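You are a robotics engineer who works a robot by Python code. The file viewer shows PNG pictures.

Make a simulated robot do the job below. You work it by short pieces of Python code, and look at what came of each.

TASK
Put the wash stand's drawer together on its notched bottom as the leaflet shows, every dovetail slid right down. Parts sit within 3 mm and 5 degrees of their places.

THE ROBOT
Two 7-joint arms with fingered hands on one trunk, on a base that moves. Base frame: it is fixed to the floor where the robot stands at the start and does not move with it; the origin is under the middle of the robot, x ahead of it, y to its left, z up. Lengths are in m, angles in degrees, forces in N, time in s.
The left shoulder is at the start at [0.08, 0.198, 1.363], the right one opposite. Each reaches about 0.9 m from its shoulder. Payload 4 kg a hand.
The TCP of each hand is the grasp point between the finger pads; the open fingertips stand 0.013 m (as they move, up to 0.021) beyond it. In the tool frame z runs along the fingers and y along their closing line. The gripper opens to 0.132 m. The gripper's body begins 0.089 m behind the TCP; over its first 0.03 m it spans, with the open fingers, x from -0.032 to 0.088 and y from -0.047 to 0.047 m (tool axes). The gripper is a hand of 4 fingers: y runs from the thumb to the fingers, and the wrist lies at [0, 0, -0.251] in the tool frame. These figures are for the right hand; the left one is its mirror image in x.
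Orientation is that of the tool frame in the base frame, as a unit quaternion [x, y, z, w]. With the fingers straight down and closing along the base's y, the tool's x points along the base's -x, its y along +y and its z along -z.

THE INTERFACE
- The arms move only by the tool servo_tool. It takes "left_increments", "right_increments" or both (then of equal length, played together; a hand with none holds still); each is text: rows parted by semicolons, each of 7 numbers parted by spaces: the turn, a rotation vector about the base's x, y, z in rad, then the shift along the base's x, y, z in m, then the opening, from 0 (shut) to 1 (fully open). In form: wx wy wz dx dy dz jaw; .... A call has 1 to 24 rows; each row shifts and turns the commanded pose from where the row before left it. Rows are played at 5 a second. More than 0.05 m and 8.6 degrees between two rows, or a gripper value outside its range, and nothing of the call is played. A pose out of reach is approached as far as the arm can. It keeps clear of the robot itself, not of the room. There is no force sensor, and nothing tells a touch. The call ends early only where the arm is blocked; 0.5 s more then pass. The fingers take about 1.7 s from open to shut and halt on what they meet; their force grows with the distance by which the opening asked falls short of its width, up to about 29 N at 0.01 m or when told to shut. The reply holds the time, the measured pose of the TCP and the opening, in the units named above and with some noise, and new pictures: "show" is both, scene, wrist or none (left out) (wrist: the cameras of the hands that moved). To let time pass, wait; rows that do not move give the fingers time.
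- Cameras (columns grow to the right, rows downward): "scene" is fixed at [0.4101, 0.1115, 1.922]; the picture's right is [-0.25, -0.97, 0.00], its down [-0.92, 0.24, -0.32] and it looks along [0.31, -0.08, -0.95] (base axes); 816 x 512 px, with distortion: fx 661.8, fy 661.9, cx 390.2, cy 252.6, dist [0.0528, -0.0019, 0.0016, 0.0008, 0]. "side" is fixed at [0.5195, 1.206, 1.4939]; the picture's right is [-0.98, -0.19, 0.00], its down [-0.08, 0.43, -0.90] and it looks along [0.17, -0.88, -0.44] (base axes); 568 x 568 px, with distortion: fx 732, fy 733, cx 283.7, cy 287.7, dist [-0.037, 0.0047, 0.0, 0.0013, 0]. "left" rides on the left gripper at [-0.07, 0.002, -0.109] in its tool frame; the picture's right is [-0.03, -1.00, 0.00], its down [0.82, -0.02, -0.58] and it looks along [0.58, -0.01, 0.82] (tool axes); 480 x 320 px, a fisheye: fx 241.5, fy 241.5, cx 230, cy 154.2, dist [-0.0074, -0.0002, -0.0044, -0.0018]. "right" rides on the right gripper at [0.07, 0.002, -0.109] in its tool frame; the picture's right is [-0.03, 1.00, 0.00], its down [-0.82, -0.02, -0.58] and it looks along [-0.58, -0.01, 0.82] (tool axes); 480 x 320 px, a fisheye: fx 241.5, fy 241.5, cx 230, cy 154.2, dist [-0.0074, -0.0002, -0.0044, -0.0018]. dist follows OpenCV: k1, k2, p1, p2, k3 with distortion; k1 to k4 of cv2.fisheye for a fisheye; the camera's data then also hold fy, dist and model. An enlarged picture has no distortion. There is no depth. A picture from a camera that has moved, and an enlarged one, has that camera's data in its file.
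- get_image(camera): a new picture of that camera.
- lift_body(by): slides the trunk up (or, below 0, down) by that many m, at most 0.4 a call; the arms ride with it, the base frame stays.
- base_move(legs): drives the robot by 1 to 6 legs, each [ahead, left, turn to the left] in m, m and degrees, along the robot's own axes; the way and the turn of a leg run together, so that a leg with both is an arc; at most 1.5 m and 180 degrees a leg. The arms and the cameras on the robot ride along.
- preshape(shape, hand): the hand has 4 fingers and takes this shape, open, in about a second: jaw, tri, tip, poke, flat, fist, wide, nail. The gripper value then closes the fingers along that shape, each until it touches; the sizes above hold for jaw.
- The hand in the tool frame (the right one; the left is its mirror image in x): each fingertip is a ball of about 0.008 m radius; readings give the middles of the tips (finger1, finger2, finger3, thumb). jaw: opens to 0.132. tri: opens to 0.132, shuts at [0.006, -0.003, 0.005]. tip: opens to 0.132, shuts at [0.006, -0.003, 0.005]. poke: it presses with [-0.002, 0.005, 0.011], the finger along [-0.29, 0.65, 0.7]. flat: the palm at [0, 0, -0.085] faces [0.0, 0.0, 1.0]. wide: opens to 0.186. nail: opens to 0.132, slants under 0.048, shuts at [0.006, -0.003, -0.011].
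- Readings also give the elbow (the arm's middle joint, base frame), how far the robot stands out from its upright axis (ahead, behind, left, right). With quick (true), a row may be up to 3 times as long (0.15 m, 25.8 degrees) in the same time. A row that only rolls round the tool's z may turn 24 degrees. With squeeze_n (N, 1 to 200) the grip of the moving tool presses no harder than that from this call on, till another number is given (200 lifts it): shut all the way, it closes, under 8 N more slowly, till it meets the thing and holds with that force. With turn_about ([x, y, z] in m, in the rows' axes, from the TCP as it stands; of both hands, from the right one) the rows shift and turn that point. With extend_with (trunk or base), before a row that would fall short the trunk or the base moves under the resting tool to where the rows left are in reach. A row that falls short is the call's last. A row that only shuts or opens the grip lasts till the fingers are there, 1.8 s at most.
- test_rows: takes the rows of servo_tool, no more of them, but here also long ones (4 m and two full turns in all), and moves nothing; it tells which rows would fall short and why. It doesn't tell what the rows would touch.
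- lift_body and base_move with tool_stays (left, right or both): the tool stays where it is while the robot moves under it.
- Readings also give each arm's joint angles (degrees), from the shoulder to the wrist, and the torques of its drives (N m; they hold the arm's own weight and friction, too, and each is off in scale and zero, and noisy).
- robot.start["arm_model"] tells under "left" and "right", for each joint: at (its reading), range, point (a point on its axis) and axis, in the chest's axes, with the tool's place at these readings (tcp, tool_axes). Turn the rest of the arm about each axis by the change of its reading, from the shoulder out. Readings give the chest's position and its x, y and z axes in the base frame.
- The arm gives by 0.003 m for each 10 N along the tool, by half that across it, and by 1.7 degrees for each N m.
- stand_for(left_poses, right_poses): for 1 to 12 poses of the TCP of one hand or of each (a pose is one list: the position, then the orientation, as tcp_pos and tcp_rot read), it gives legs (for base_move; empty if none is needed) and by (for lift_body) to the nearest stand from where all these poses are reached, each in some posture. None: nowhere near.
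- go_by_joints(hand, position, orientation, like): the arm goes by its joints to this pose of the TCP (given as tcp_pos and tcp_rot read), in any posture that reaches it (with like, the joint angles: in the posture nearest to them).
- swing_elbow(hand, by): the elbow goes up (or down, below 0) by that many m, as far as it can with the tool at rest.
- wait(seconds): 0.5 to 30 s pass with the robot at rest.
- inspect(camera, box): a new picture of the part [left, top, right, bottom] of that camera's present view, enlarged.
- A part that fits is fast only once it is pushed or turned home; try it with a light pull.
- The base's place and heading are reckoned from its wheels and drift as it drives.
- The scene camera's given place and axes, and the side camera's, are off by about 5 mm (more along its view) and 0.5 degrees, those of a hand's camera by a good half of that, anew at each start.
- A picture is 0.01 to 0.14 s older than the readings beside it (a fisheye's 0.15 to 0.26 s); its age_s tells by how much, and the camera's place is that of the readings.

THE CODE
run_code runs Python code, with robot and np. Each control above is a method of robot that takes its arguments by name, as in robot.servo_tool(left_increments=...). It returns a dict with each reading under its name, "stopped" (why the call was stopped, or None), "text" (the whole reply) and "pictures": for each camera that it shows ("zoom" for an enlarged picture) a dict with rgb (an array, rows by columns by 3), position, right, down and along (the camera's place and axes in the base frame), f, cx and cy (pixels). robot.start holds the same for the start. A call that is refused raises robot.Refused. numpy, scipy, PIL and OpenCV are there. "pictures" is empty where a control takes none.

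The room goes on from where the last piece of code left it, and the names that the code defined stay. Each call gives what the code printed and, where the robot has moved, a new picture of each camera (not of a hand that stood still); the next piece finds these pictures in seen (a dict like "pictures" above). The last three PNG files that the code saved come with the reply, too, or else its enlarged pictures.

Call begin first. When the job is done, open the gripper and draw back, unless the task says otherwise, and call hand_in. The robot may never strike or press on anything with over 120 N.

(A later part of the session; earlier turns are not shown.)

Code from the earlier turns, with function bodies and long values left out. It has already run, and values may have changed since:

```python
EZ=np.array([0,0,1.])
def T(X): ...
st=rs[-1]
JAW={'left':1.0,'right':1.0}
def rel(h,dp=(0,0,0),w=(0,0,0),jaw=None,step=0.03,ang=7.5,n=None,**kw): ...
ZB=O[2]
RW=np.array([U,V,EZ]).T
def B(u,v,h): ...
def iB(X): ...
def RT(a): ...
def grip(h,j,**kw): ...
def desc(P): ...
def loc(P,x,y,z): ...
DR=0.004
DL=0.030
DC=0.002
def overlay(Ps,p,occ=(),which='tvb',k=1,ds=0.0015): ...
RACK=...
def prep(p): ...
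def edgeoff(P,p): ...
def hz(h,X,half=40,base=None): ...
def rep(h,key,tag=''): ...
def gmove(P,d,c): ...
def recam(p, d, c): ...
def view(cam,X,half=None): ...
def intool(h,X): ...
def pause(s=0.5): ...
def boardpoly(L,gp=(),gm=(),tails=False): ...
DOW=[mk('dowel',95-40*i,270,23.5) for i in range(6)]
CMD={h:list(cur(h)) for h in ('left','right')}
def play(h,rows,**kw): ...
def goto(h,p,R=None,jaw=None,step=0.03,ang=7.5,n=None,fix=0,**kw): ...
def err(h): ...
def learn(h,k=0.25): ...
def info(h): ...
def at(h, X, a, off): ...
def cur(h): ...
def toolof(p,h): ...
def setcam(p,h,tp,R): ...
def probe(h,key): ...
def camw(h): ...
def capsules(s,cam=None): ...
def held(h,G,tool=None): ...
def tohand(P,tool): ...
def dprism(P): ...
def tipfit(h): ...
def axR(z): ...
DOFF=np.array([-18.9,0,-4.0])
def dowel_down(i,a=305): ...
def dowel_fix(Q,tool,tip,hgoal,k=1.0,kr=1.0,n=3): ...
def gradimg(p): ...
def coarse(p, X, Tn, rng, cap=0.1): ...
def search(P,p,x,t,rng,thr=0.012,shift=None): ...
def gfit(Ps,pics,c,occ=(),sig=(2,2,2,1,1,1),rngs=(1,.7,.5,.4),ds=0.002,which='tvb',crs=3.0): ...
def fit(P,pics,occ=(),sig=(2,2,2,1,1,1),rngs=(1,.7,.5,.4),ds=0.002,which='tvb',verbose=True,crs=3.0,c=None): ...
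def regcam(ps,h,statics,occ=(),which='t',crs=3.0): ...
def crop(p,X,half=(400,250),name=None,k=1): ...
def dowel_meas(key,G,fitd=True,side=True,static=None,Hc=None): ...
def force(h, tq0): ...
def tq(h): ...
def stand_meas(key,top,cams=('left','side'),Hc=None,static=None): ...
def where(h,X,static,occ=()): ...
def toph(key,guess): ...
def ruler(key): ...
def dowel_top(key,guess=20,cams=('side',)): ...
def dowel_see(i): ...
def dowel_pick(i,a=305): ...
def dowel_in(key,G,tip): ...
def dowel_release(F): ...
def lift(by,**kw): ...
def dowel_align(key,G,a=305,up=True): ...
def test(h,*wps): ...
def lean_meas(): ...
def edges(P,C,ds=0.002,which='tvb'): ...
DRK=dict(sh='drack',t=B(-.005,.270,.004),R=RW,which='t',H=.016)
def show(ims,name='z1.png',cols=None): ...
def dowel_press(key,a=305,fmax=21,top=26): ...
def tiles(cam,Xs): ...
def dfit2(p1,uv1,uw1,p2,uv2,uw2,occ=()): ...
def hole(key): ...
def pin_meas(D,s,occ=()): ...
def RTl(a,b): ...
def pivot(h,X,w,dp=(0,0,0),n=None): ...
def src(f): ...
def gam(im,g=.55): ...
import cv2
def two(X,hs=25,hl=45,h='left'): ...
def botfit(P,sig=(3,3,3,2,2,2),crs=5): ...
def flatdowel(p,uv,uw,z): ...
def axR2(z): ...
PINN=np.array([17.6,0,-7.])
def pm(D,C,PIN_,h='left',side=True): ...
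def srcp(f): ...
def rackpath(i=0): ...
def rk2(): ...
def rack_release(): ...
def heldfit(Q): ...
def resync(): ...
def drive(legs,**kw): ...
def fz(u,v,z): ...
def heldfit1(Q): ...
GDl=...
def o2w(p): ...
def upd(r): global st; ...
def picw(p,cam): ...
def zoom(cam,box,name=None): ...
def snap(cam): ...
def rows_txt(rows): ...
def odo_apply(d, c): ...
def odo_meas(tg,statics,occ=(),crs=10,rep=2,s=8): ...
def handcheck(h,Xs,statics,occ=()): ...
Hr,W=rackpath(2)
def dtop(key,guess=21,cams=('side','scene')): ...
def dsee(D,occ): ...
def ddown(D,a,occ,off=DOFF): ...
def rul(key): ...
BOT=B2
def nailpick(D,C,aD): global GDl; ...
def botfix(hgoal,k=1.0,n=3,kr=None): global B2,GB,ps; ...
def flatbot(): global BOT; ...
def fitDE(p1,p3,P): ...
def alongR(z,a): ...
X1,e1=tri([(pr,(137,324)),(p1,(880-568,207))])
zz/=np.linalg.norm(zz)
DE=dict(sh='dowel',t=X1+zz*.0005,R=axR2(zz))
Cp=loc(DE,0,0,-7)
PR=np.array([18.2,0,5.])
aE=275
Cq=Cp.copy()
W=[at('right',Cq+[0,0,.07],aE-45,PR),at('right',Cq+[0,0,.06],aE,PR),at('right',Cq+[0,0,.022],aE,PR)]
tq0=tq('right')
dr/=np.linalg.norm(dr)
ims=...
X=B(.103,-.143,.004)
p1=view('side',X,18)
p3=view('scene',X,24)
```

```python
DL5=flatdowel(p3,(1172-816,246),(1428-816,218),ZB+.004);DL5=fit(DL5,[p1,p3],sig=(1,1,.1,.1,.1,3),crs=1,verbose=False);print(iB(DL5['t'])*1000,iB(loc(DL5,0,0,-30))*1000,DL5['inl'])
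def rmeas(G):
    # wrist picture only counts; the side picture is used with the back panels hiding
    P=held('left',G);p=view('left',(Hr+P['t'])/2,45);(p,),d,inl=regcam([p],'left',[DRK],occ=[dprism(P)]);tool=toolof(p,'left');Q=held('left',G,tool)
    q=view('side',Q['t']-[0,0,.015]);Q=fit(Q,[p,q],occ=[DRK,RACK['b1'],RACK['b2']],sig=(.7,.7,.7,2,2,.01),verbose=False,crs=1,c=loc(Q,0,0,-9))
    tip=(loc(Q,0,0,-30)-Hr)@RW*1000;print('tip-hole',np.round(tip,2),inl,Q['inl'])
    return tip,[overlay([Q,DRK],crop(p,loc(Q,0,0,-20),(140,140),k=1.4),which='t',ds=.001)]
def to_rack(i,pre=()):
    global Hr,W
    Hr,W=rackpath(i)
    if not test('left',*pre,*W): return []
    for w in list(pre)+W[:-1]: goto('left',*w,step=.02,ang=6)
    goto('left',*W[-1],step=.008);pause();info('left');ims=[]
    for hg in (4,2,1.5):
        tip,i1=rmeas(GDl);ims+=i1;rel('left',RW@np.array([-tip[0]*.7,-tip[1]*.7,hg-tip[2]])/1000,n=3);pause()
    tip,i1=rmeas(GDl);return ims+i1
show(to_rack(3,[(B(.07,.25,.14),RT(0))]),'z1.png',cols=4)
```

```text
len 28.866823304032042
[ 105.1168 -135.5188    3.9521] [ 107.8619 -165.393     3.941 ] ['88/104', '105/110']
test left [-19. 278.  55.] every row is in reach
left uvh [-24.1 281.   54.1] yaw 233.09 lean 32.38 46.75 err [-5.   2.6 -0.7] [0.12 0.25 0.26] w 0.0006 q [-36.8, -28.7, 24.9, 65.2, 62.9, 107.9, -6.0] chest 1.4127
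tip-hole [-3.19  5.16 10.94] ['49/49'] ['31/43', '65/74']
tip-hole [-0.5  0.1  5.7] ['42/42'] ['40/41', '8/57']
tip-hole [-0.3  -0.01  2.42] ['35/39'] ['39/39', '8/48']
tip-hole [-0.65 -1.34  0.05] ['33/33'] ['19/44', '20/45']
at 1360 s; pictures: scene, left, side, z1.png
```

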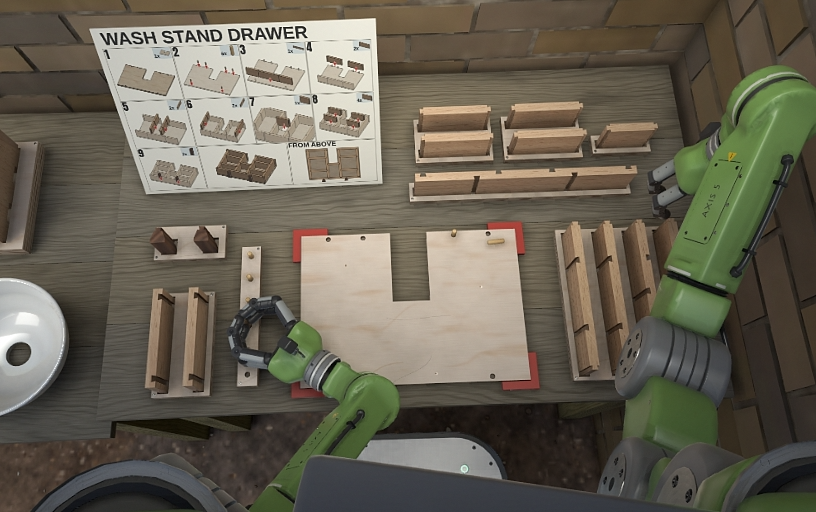

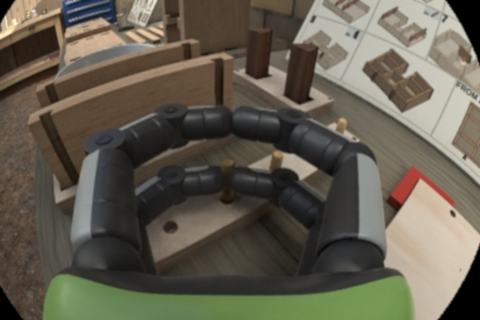

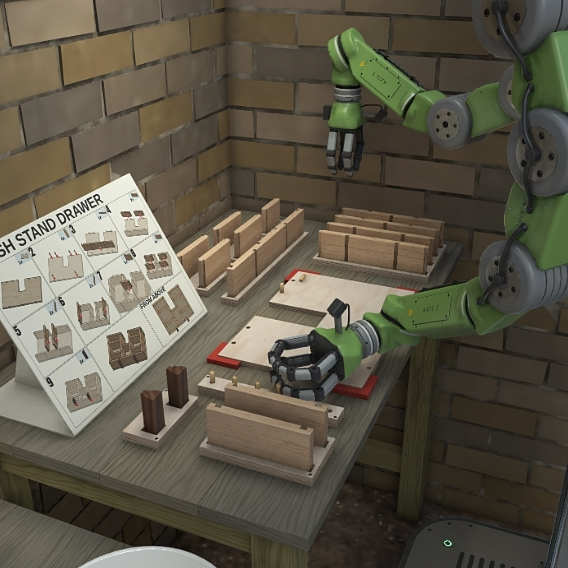

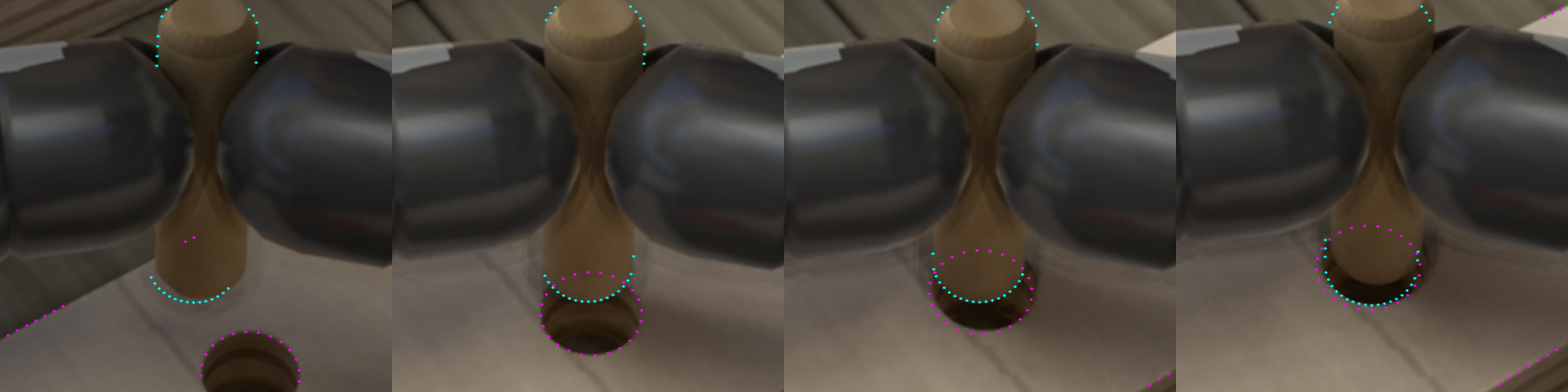

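```python
def rack_in():
    tq0=tq('left');ims=[]
    for d in ([0,-.1,-3.2],[-.2,-.3,-3.4]):
        rel('left',RW@np.array(d)/1000,n=3);pause();F=force('left',tq0);print(np.round(F,1));ims+=rk2()[:1]
        if F[2]>1.8: return ims
    return ims+rack_release()
show(rack_in(),'z1.png',cols=4)
```

```text
[ 0.3 -0.5 -0.1]
[-0.3 -0.5  0.3]
at 1368 s; pictures: scene, left, side, z1.png
```

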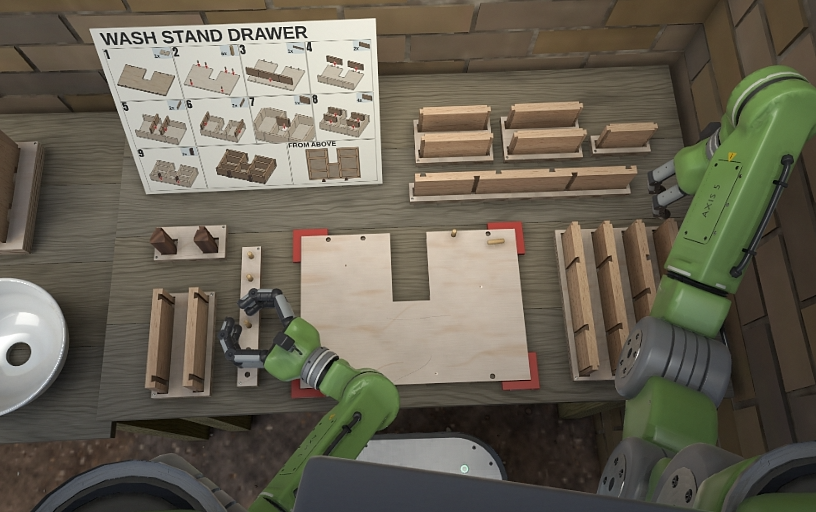

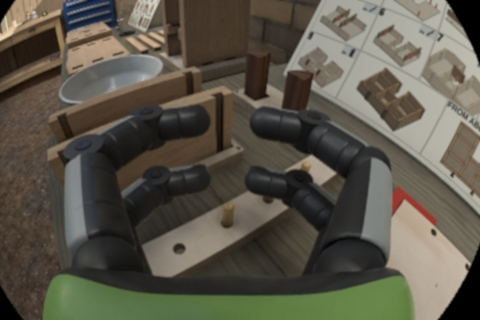

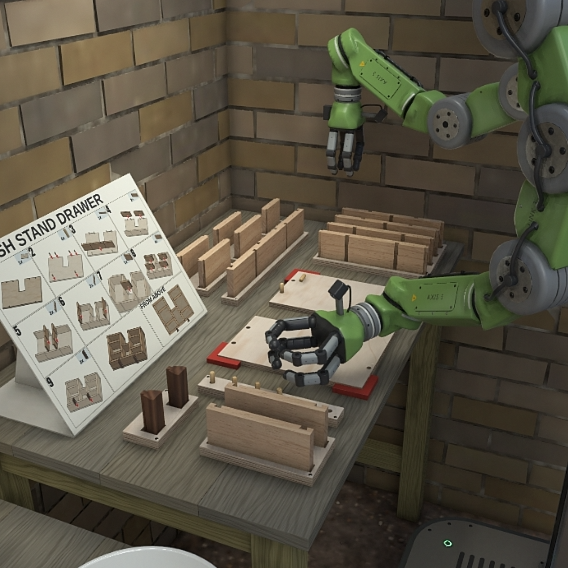

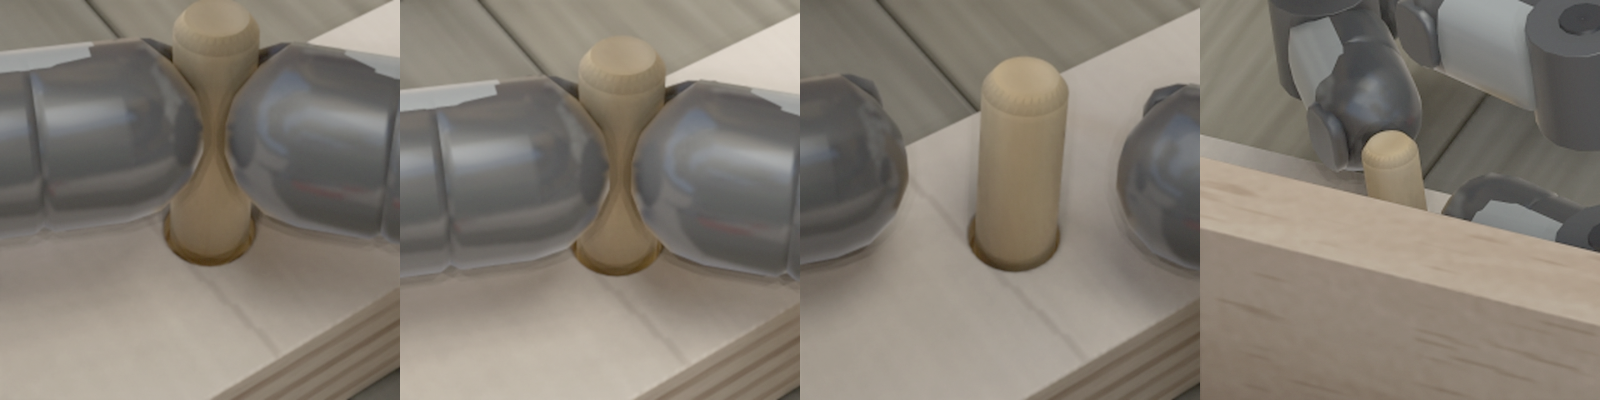

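```python
for w in W[5:1:-1]: goto('left',*w,step=.025)
goto('left',B(.057,.117,.12),RT(280));resync();lift(-.045);info('left');info('right')
D=DL5;ax=-D['R'][:,2]@RW;aD=np.degrees(np.arctan2(ax[1],ax[0]));C=loc(D,0,0,-7.5);print(aD)
W=[(B(.08,-.03,.09),RT(aD)),at('left',C+[0,0,.07],aD,PINN)]
if test('left',*W,at('left',C,aD,PINN)):
    for w in W: goto('left',*w)
    show(nailpick(D,C,aD),'z1.png',cols=4)
```

```text
trunk 1.3699
left uvh [ 54.  119.4  74.6] yaw 279.61 lean -0.28 0.19 err [ 0.9 -0.1 -1.9] [-0.02 -0.15 -0.05] w 0.0172 q [-11.0, -15.2, 50.0, 74.8, 124.5, 141.9, -34.4] chest 1.3699
right uvh [ 100.8 -390.9  132.1] yaw 180.25 lean -0.25 0.20 err [ 0.5  0.  -2. ] [-0.07 -0.01  0.  ] w 0.0265 q [24.0, 7.8, 40.5, 67.0, 113.9, 155.2, -0.8] chest 1.3699
-84.74994828913998
test left [ 104. -125.   -3.] every row is in reach
['102/109'] target-pinch [-0.5   0.63 17.83] reg [-1.1  0.4 -0.5]
['100/109'] target-pinch [0.25 0.62 9.6 ] reg [-0.4  0.1  0. ]
left uvh [ 103.1 -125.     7.6] yaw 275.15 lean 0.30 -0.36 err [-0.5  0.1 -0.5] [-0.36 -0.3  -0.1 ] w 0.0172 q [-36.6, 28.7, 14.5, 47.3, 144.7, 109.5, 7.0] chest 1.3678
[ 0.  -0.1  0.1] 0.8
[-0.3  0.   0.9] -0.4
[-0.5  0.1  2.5] -1.6
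[-2.6  1.7  6.5] -2.8
['97/108'] target-pinch [ 0.08 -0.16  0.32] reg [0.1 0.  0.4]
[[-0.0187, 0.0052, -0.012], [0.0177, 0.0093, -0.0108], [0.0183, -0.0076, -0.0107], [-0.0181, -0.0064, -0.0118]]
[10.8337  0.4331 -6.3979] [-0.9985 -0.0064 -0.0544] ['40/42']
at 1394 s; pictures: scene, right, left, side, z1.png
```

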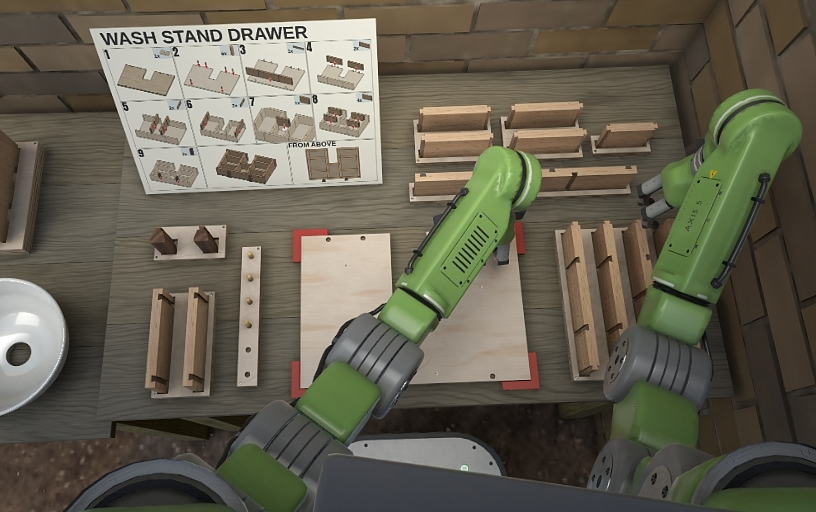

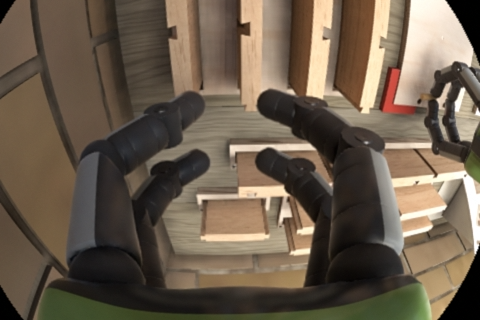

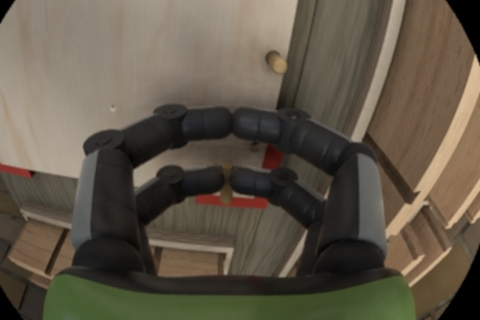

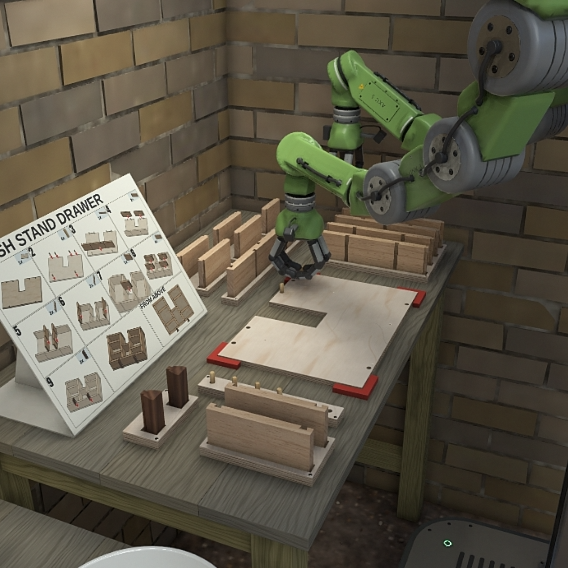

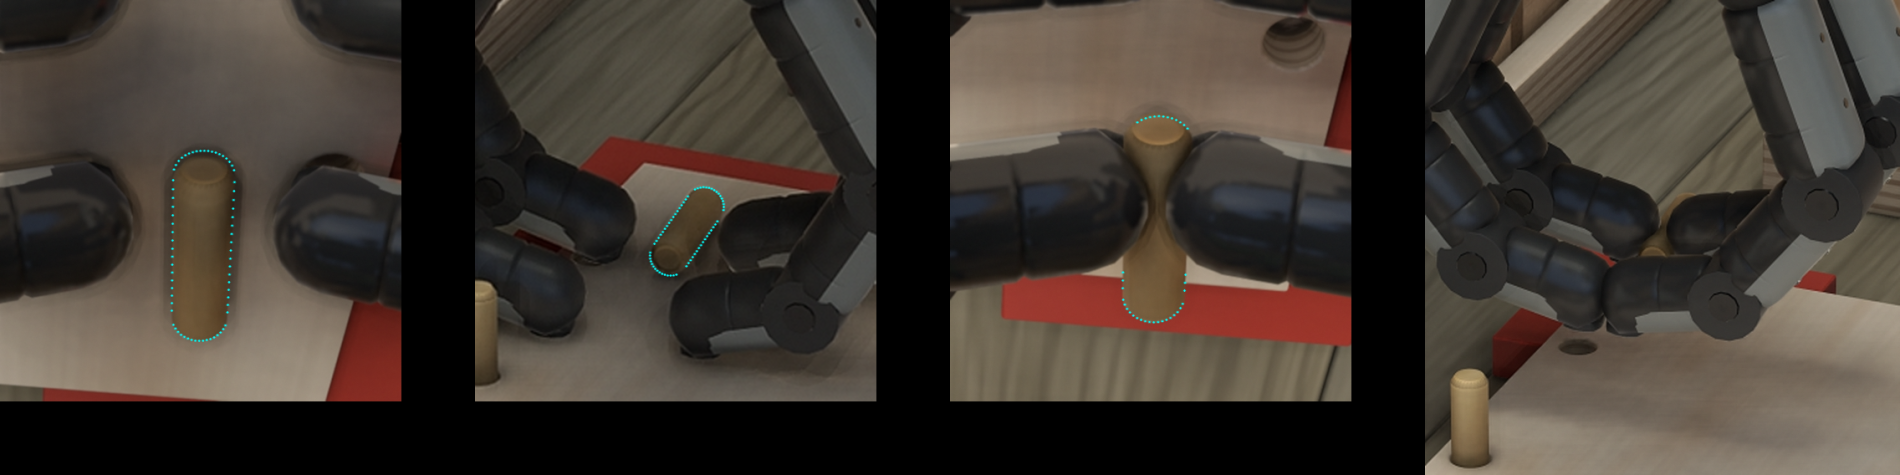

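```python
rel('left',EZ*.04,step=.012);goto('left',B(.08,-.03,.07),RT(278),step=.02);lift(.045);resync()
def rackpath(i=0,a=235):
    Hr=B(.095-.04*i,.27,.004);R=RTl(a,-83);tip=GDl['t']*1000-GDl['R'][:,2]*30
    return Hr,[(B(.057,.117,.095),RT(280)),(B(.057,.117,.09),RT(270)),(B(.071,.115,.085),RTl(235,-10)),(B(.08,.155,.095),RTl(235,-45)),(B(.076,.169,.10),RTl(235,-80)),at('left',Hr+[0,0,.045],R,tip),at('left',Hr+[0,0,.012],R,tip)]
show(to_rack(4) or [np.zeros((10,10,3),np.uint8)],'z1.png',cols=4)
```

```text
trunk 1.4114999999999998
test left [-59. 278.  56.] every row is in reach
left uvh [-61.3 276.2  57.9] yaw 237.46 lean 32.15 46.87 err [-2.4 -1.4  2. ] [-0.35 -0.05  0.58] w 0.001 q [-46.4, -33.3, 25.3, 69.2, 61.4, 119.9, -10.2] chest 1.4106
tip-hole [-2.79 -2.2  13.75] ['52/52'] ['29/38', '60/68']
tip-hole [-1.46 -0.55  3.  ] ['38/38'] ['27/42', '52/55']
tip-hole [-1.07  0.36  2.2 ] ['34/37'] ['17/39', '42/45']
tip-hole [ 0.37 -0.8   2.52] ['44/45'] ['37/44', '35/42']
at 1417 s; pictures: scene, right, left, side, z1.png
```

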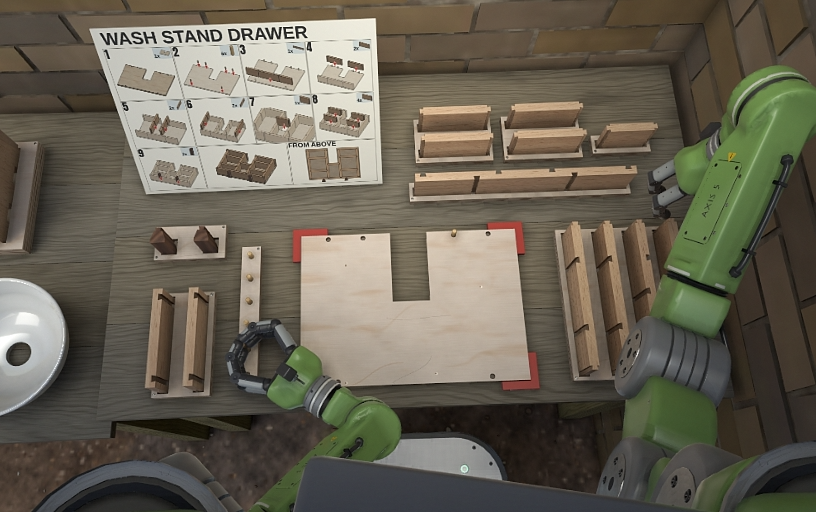

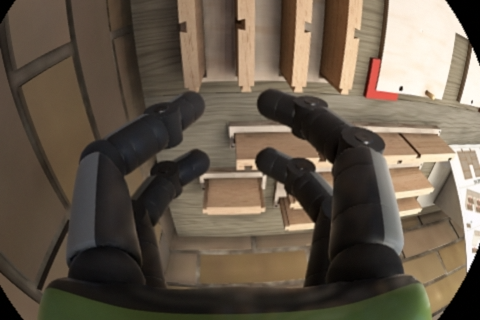

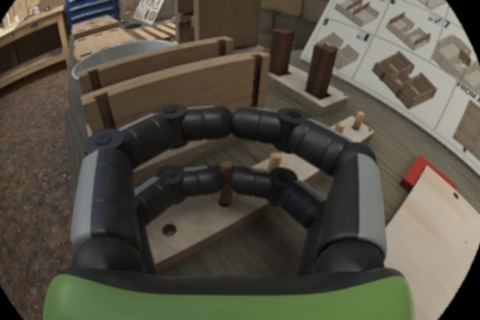

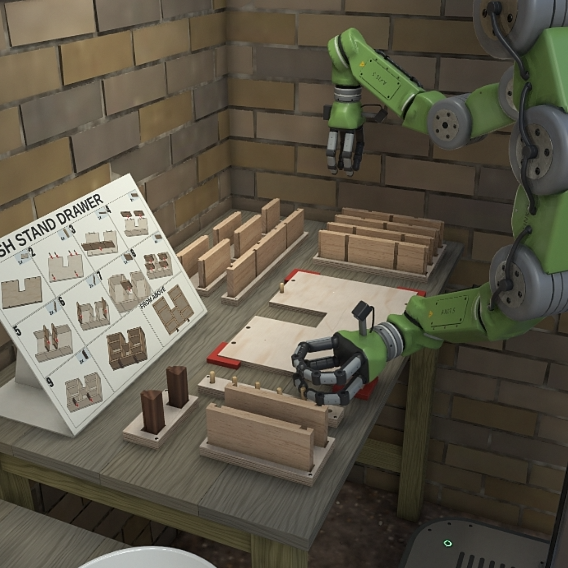

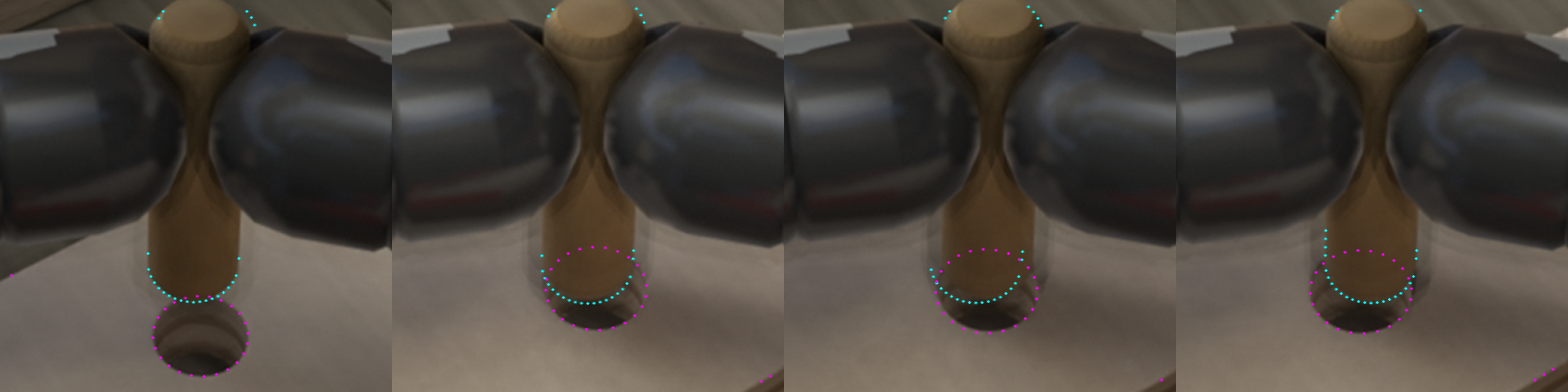

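```python
rel('left',RW@np.array([-.35,.7,-1.])/1000,n=2);pause();ims=rack_in();show(ims,'z1.png',cols=4)
if JAW['left']>.1:
    for w in W[5:1:-1]: goto('left',*w,step=.025)
    goto('left',B(.057,.117,.10),RT(290));goto('left',B(.03,.06,.12),RT(305))
    upd(robot.preshape(shape='tip',hand='left'));JAW['left']=1.;grip('left',.2);resync();ims=[]
    for i in range(5):
        Hc=B(.095-.04*i,.27,.004);P=dict(sh='dowel',t=Hc+[0,0,.0195],R=RW);pics=[view(c,Hc+[0,0,.012],20) for c in ('side','scene')]
        Q=fit(P,pics,occ=[DRK,RACK['b1']],sig=(.5,.5,3,4,4,.01),verbose=False,crs=3,c=Hc);DOW[i]=Q;print(i,desc(Q),Q['inl']);ims+=[overlay([Q],crop(x,Hc+[0,0,.012],(110,130),k=1.3),[DRK],ds=.001) for x in pics]
    show(ims[0::2]+ims[1::2],'z2.png',cols=5)
```

```text
[-1.  -1.1  0.1]
[-0.5 -0.4  0.1]
0 top uvh [ 94.56 269.32  23.28] yaw -0.00 zlean(u,v) 0.32 0.21 ['63/69', '62/66']
1 top uvh [ 54.67 269.43  23.29] yaw 0.00 zlean(u,v) -0.06 0.67 ['51/53', '53/65']
2 top uvh [ 14.66 269.52  23.3 ] yaw -0.00 zlean(u,v) 0.09 0.23 ['41/45', '60/64']
3 top uvh [-22.83 271.46  23.42] yaw -0.24 zlean(u,v) 5.78 4.80 ['39/43', '67/68']
4 top uvh [-65.47 269.14  23.17] yaw -0.01 zlean(u,v) -0.66 -1.23 ['44/45', '54/62']
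at 1440 s; pictures: scene, left, side, z1.png, z2.png
```

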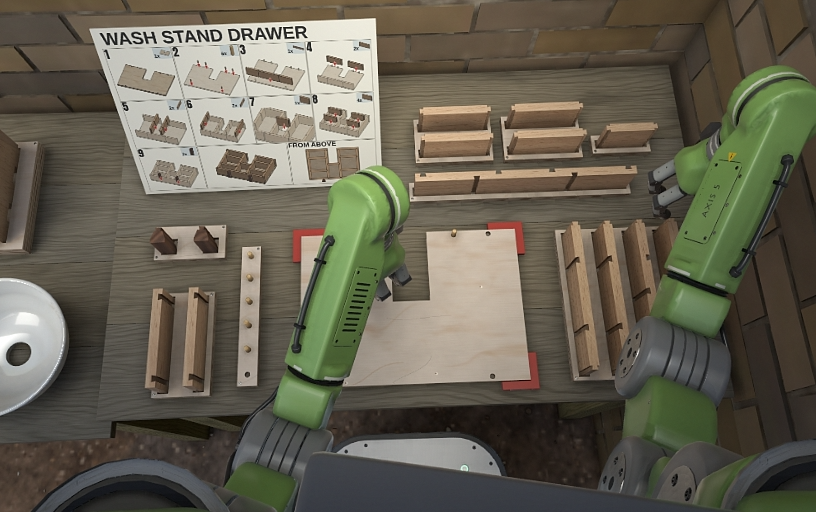

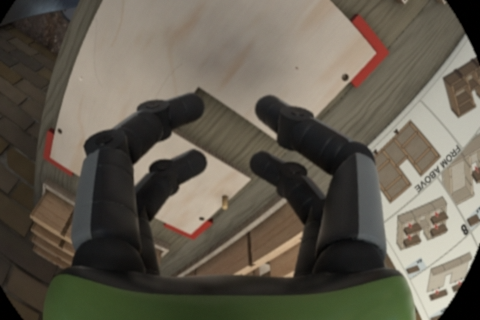

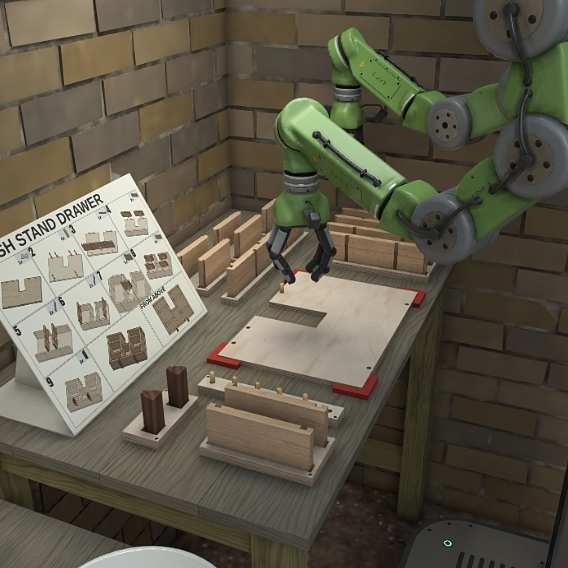

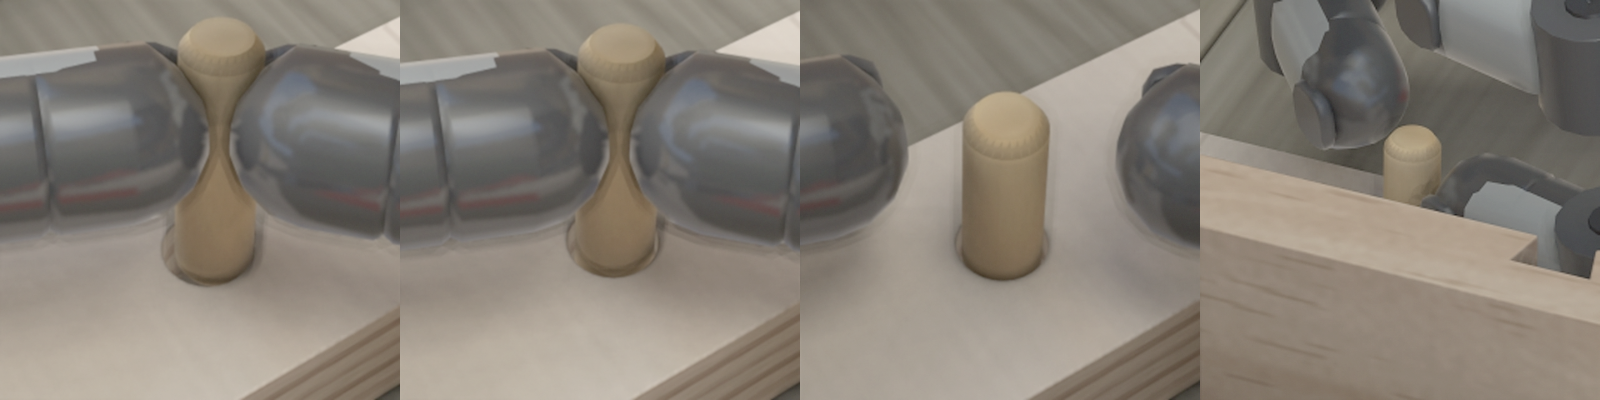

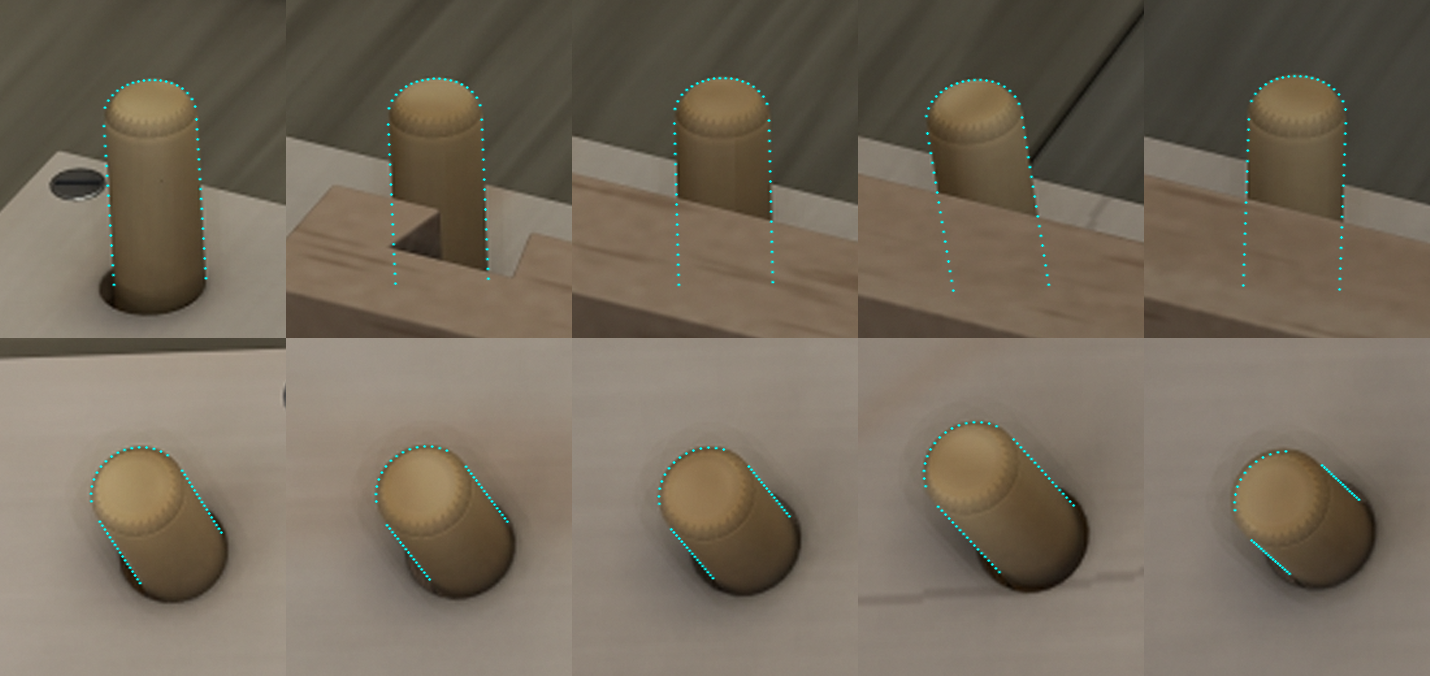

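```python
def dpick(i,a=305):
    if JAW['left']!=.2: grip('left',.2)
    D=dict(DOW[i]);D['t']=D['t'].copy()
    if abs(D['R'][2,2])<.998: D['t']=(D['t']+loc(D,0,0,-9)+[0,0,.009])/2
    goto('left',*at('left',D['t']+[0,0,.05],a,DOFF));p,Q,e=ddown(DOW[i],a,[DRK])
    grip('left',0.0,squeeze_n=6);pause();ft=st['left_fingertips'];e[1]=(ft[0][1]+ft[3][1])*500
    rel('left',EZ*.032,step=.008);rel('left',EZ*.02);print('tips',st['left_fingertips'][0],st['left_fingertips'][3])
    return dict(sh='dowel',t=e/1000,R=np.diag([1.,-1,-1]))
def dmeas(key,G): return dowel_meas(key,G,Hc=hole(key))
def dalign(key,G,a=305):
    Hc=hole(key);goto('left',*at('left',Hc+[0,0,.07],a,G['t']*1000));pause();learn('left',.4)
    goto('left',*at('left',Hc+[0,0,.041],a,G['t']*1000),step=.008,ang=5);pause();info('left')
    Q,tool,tip,ims=dmeas(key,G);G=tohand(Q,tool);Q,tool,tip,ims=dmeas(key,G);G=tohand(Q,tool)
    dowel_fix(Q,tool,tip,4.5,kr=.7,n=4)
    for k in range(5):
        Q,tool,tip,i1=dmeas(key,G);G=tohand(Q,tool)
        if np.hypot(*tip[:2])<.45: break
        dowel_fix(Q,tool,tip,3.5,k=.6,kr=0,n=1)
    return G,tip,ims+i1
G=dpick(0);goto('left',B(.08,.1,.12),RT(320));lift(-.045);resync()
G,tip,ims=dalign('h4',G,330);show(ims,'z1.png',cols=4)
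```

```text
left uvh [107.2 255.4  17.1] yaw 304.64 lean 0.21 -0.08 err [ 1.5  1.3 -1.9] [-0.07 -0.18 -0.3 ] w 0.0275 q [8.5, 3.0, 26.0, 65.2, 142.0, 115.1, -11.4] chest 1.4137999999999997
dowel top in tool [-19.57   1.21  -4.21] ['63/67']
dowel top in tool [-19.71   0.07  -4.57] ['63/67']
dowel top in tool [-18.58   0.2   -4.51] ['64/67']
tips [-0.0178, 0.014, 0.0042] [-0.0178, -0.0069, 0.0043]
trunk 1.3691999999999998
left uvh [ 140.6 -144.6   36.3] yaw 329.87 lean 0.34 -0.05 err [-0.2  0.6 -0.2] [-0.05 -0.34 -0.13] w 0.0012 q [-36.0, 43.4, 4.2, 42.0, 145.3, 108.1, 61.7] chest 1.3695999999999997
h4 tip-hole [ 2.46  1.65 12.92] zlean [-0.1  0.2] inl ['29/29'] ['16/33', '58/68'] true-cmd [ 1.1  1.2 -0.2] intool [-17.6   2.4  -6.7]
h4 tip-hole [ 2.45  1.81 12.99] zlean [ 0.8 -1.9] inl ['31/31'] ['21/34', '44/65'] true-cmd [ 1.   1.2 -0.2] intool [-16.7   2.9  -6.8]
h4 tip-hole [ 0.34 -0.03  4.29] zlean [ 0.5 -1.4] inl ['21/22'] ['37/39', '41/64'] true-cmd [1.4 1.4 0.6] intool [-16.4   3.4  -5.6]
at 1463 s; pictures: scene, right, left, side, z1.png
```

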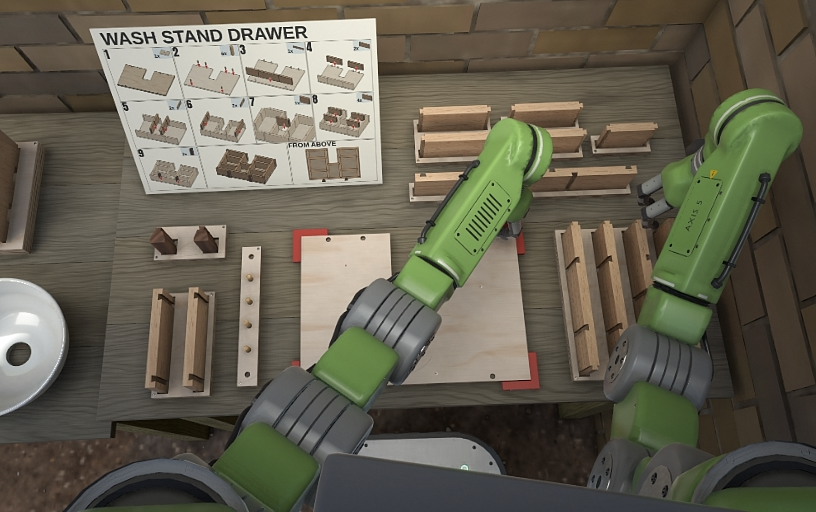

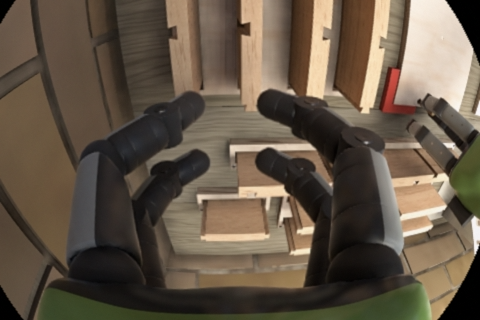

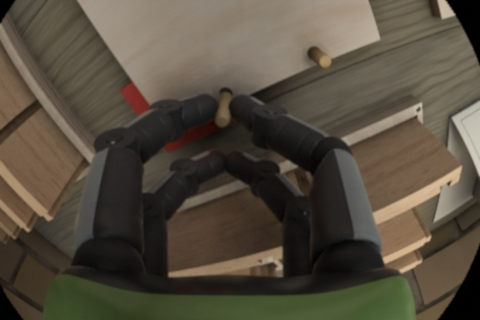

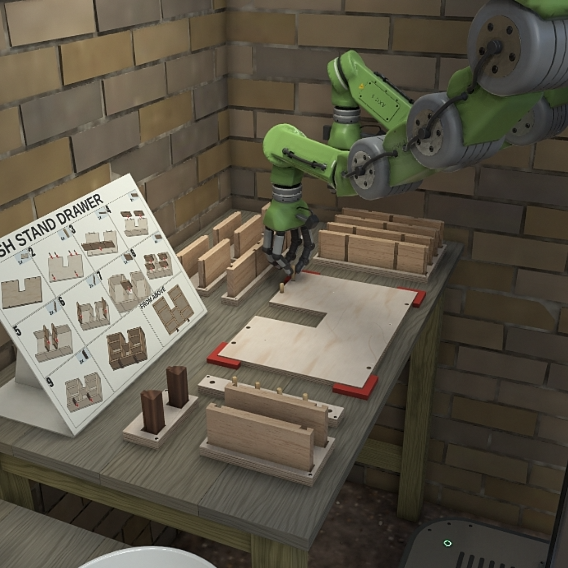

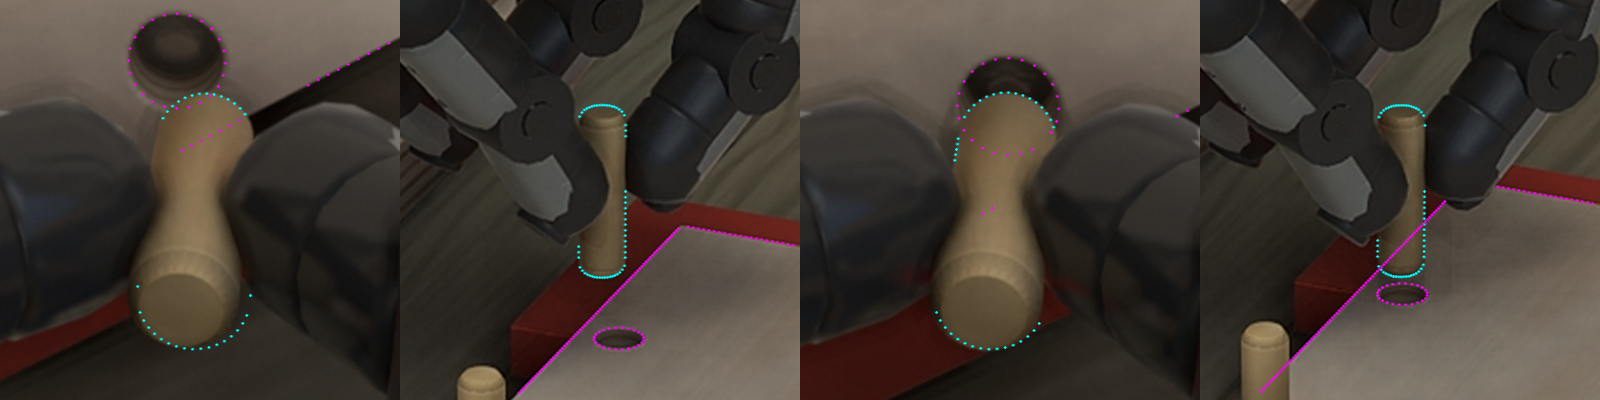

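```python
G['t']=np.array([-17.3,3.6,-4.5])/1000
for k in range(2): Q,tool,tip,ims=dmeas('h4',G);G=tohand(Q,tool)
tq0=tq('left');rel('left',RW@np.array([-tip[0]*.6,-tip[1]*.6,.8-tip[2]])/1000,n=3);pause();Q,tool,tip,i1=dmeas('h4',G);G=tohand(Q,tool);ims+=i1;print(np.round(force('left',tq0),1))
show(ims,'z1.png',cols=4)
```

```text
h4 tip-hole [ 0.26 -0.26  2.5 ] zlean [ 2.4 -2.5] inl ['15/16'] ['18/35', '33/64'] true-cmd [1.4 1.4 0.6] intool [-15.2   3.6  -3.8]
h4 tip-hole [ 0.07 -0.52  1.65] zlean [ 3.7 -2.8] inl ['19/21'] ['20/35', '39/64'] true-cmd [1.4 1.4 0.6] intool [-14.6   3.7  -2.9]
h4 tip-hole [ 0.1  -0.62  1.59] zlean [ 3.8 -2.7] inl ['17/20'] ['21/35', '39/63'] true-cmd [1.4 1.1 1.5] intool [-14.5   3.7  -2.7]
[-0. -0.  0.]
at 1465 s; pictures: scene, side, z1.png
```

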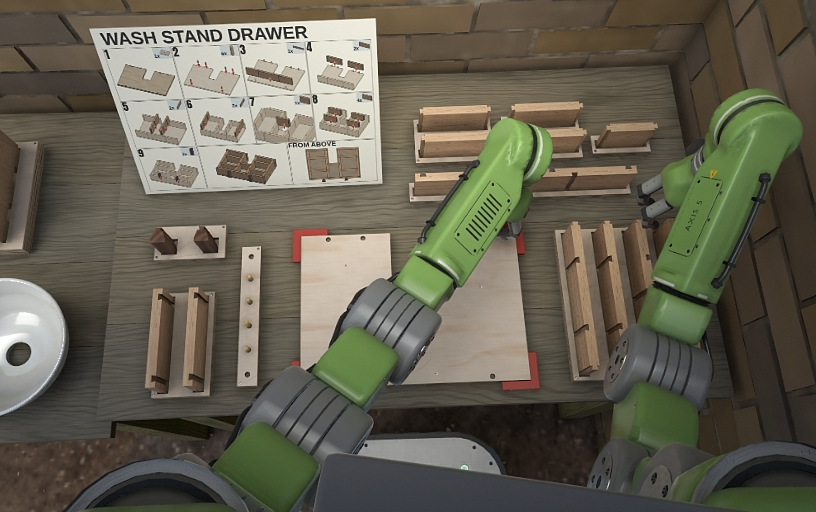

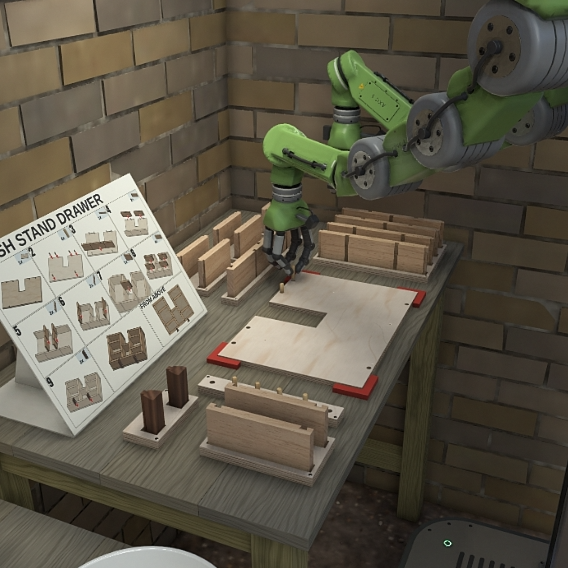

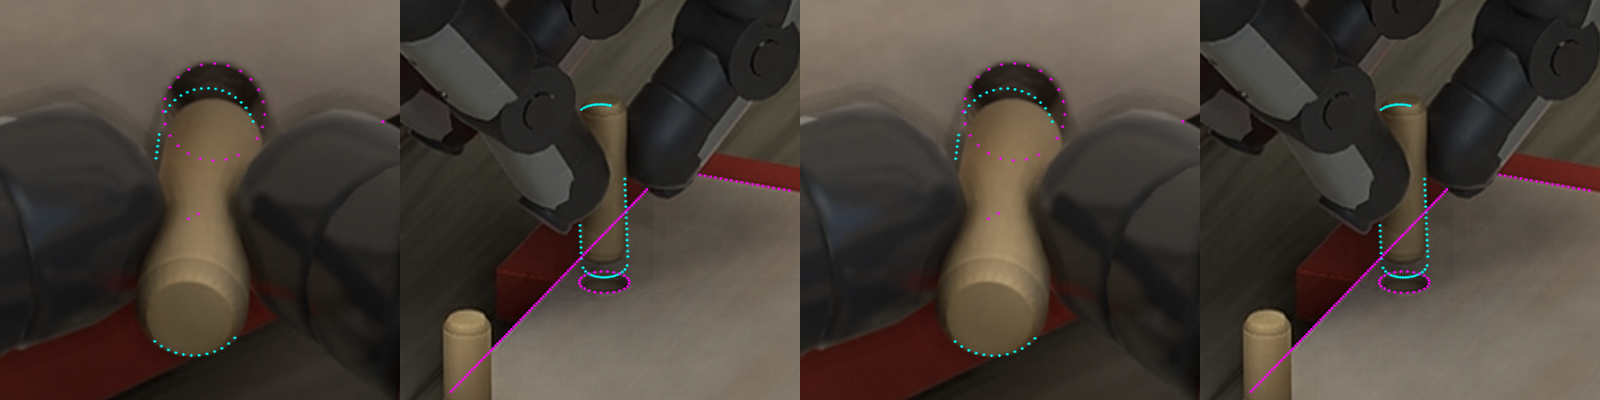

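```python
def chroma(p):
    x=cv2.GaussianBlur(p['rgb'].astype(np.float32),(0,0),1.0)+4;gb=np.log(x[...,1]/x[...,2]);rg=np.log(x[...,0]/x[...,1])
    f=gb+np.minimum(rg,.22)*.5-np.clip(rg-.32,0,1)*1.5
    q={k:v for k,v in p.items() if k not in('g','gx','gy')};q['rgb']=np.repeat(np.clip(60+f*300,0,255).astype(np.uint8)[...,None],3,2);return q
Hc=hole('h4');pl=view('left',Hc+[0,0,.018],45);q=view('side',Hc+[0,0,.018],20)
show([gam(pl['rgb']),chroma(pl)['rgb'],gam(q['rgb']),chroma(q)['rgb']],'z1.png',cols=4)
```

```text
at 1465 s; pictures: z1.png
```

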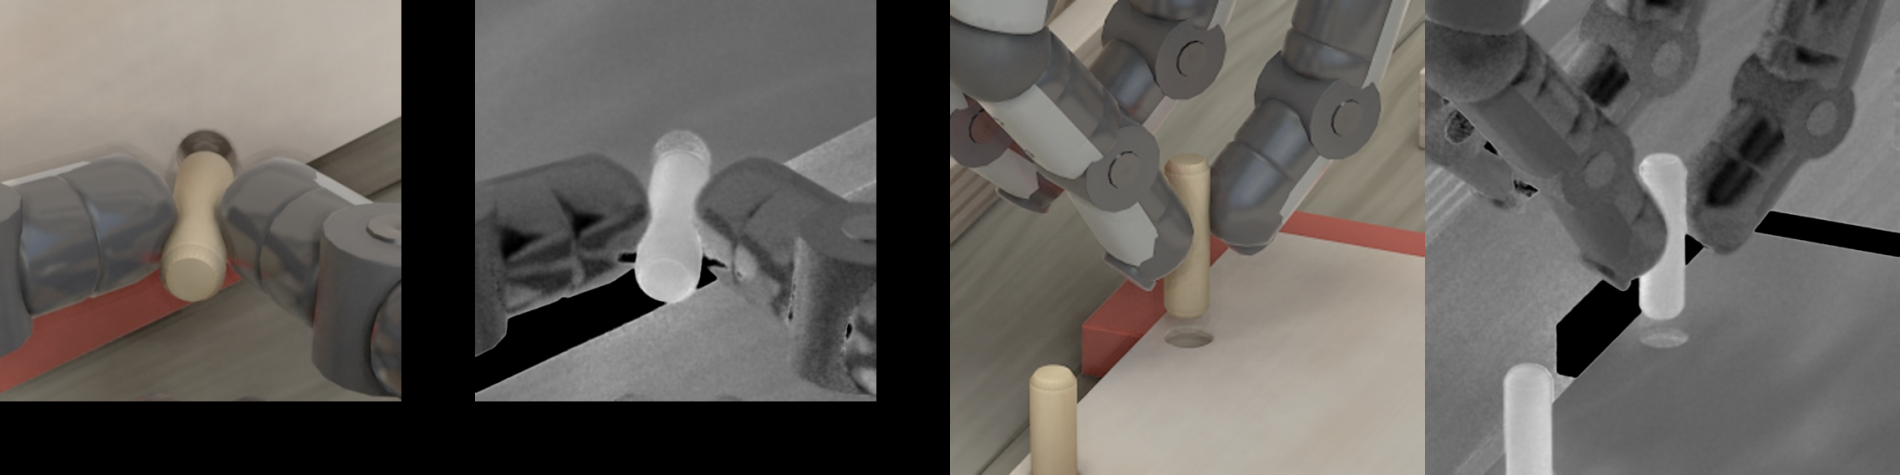

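```python
def chroma(p,lo=.22,hi=.55):
    x=cv2.GaussianBlur(p['rgb'].astype(np.float32),(0,0),.8)+4;gb=np.log(x[...,1]/x[...,2]);rg=np.log(x[...,0]/x[...,1])
    f=gb+np.minimum(rg,.22)*.5-np.clip(rg-.32,0,1)*1.5
    q={k:v for k,v in p.items() if k not in('g','gx','gy')};q['rgb']=np.repeat((100+np.clip((f-lo)/(hi-lo),0,1)*120).astype(np.uint8)[...,None],3,2);return q
def dfitc(Q,pics,sig=(1,1,1,3,3,.01),c=None,occ=None):
    cp=[chroma(p) for p in pics];occ=[BOT] if occ is None else occ
    Q=fit(Q,cp,occ=occ,sig=sig,verbose=False,crs=2,c=loc(Q,0,0,-12) if c is None else c,rngs=(1.2,.8,.5))
    return fit(Q,cp,occ=occ,sig=sig,verbose=False,crs=0,c=loc(Q,0,0,-12) if c is None else c,rngs=(.7,.5,.4))
def dmeas(key,G,Q=None):
    Hc=hole(key);P=held('left',G) if Q is None else Q
    p=view('left',(Hc+P['t'])/2,45)
    if Q is None: P=held('left',G,toolof(p,'left'))
    (p,),d,inl=regcam([p],'left',[BOT],occ=[dprism(P)]);tool=toolof(p,'left')
    if Q is None: P=held('left',G,tool)
    pics=[p,view('side',P['t']-[0,0,.015],20)];Q=dfitc(P,pics)
    tip=(loc(Q,0,0,-30)-Hc)@RW*1000;z=Q['R'][:,2]@RW
    print(key,'tip',np.round(tip,2),'top',np.round((Q['t']-Hc)@RW*1000,2),'lean',np.round(np.degrees(z[:2]),1),inl,Q['inl'],'intool',np.round((Q['t']-tool[0])@tool[1]*1000,1))
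    ims=[overlay([Q,BOT],crop(x,loc(Q,0,0,-17),(hw,hw),k=180/hw),which='t',ds=.001) for x,hw in zip(pics,(150,170))]
    return Q,tool,tip,ims
G['t']=np.array([-16.4,3.4,-5.6])/1000;G['R']=np.diag([1.,-1,-1])
for k in range(2): Q,tool,tip,ims=dmeas('h4',G);G=tohand(Q,tool)
show(ims,'z1.png',cols=2)
```

```text
h4 tip [ 0.52 -0.44  4.31] top [ 0.71 -0.94 34.31] lean [ 0.4 -1. ] ['20/23'] ['28/38', '36/63'] intool [-16.2   3.5  -5.6]
h4 tip [ 0.2  -0.    3.95] top [ 0.94 -1.17 33.92] lean [ 1.4 -2.2] ['20/22'] ['34/38', '44/64'] intool [-15.9   3.6  -5.2]
at 1465 s; pictures: z1.png
```

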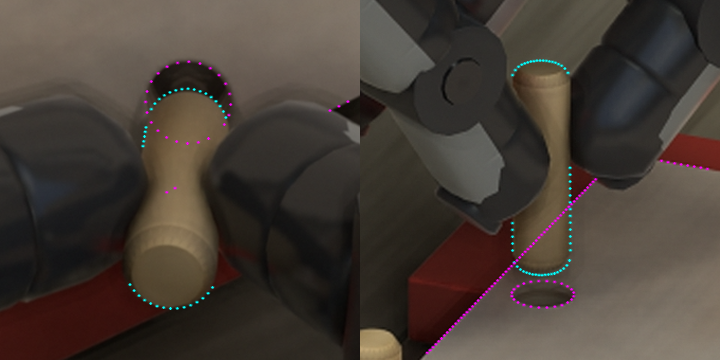

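```python
(pl2,),d,inl=regcam([pl],'left',[BOT],occ=[dprism(Q)]);print(np.round(d[:3]*1000,2),np.degrees(d[3:]),inl)
show([overlay([Q,BOT],crop(chroma(x),loc(Q,0,0,-15),(hw,hw),k=400/hw),which='t',ds=.001) for x,hw in ((pl2,130),(q,130))],'z1.png',cols=2);print(DR,DL,DC)
```

```text
[-0.69  0.24 -0.25] [ 0.0251  0.0665 -0.0028] ['20/23']
0.004 0.03 0.002
at 1465 s; pictures: z1.png
```

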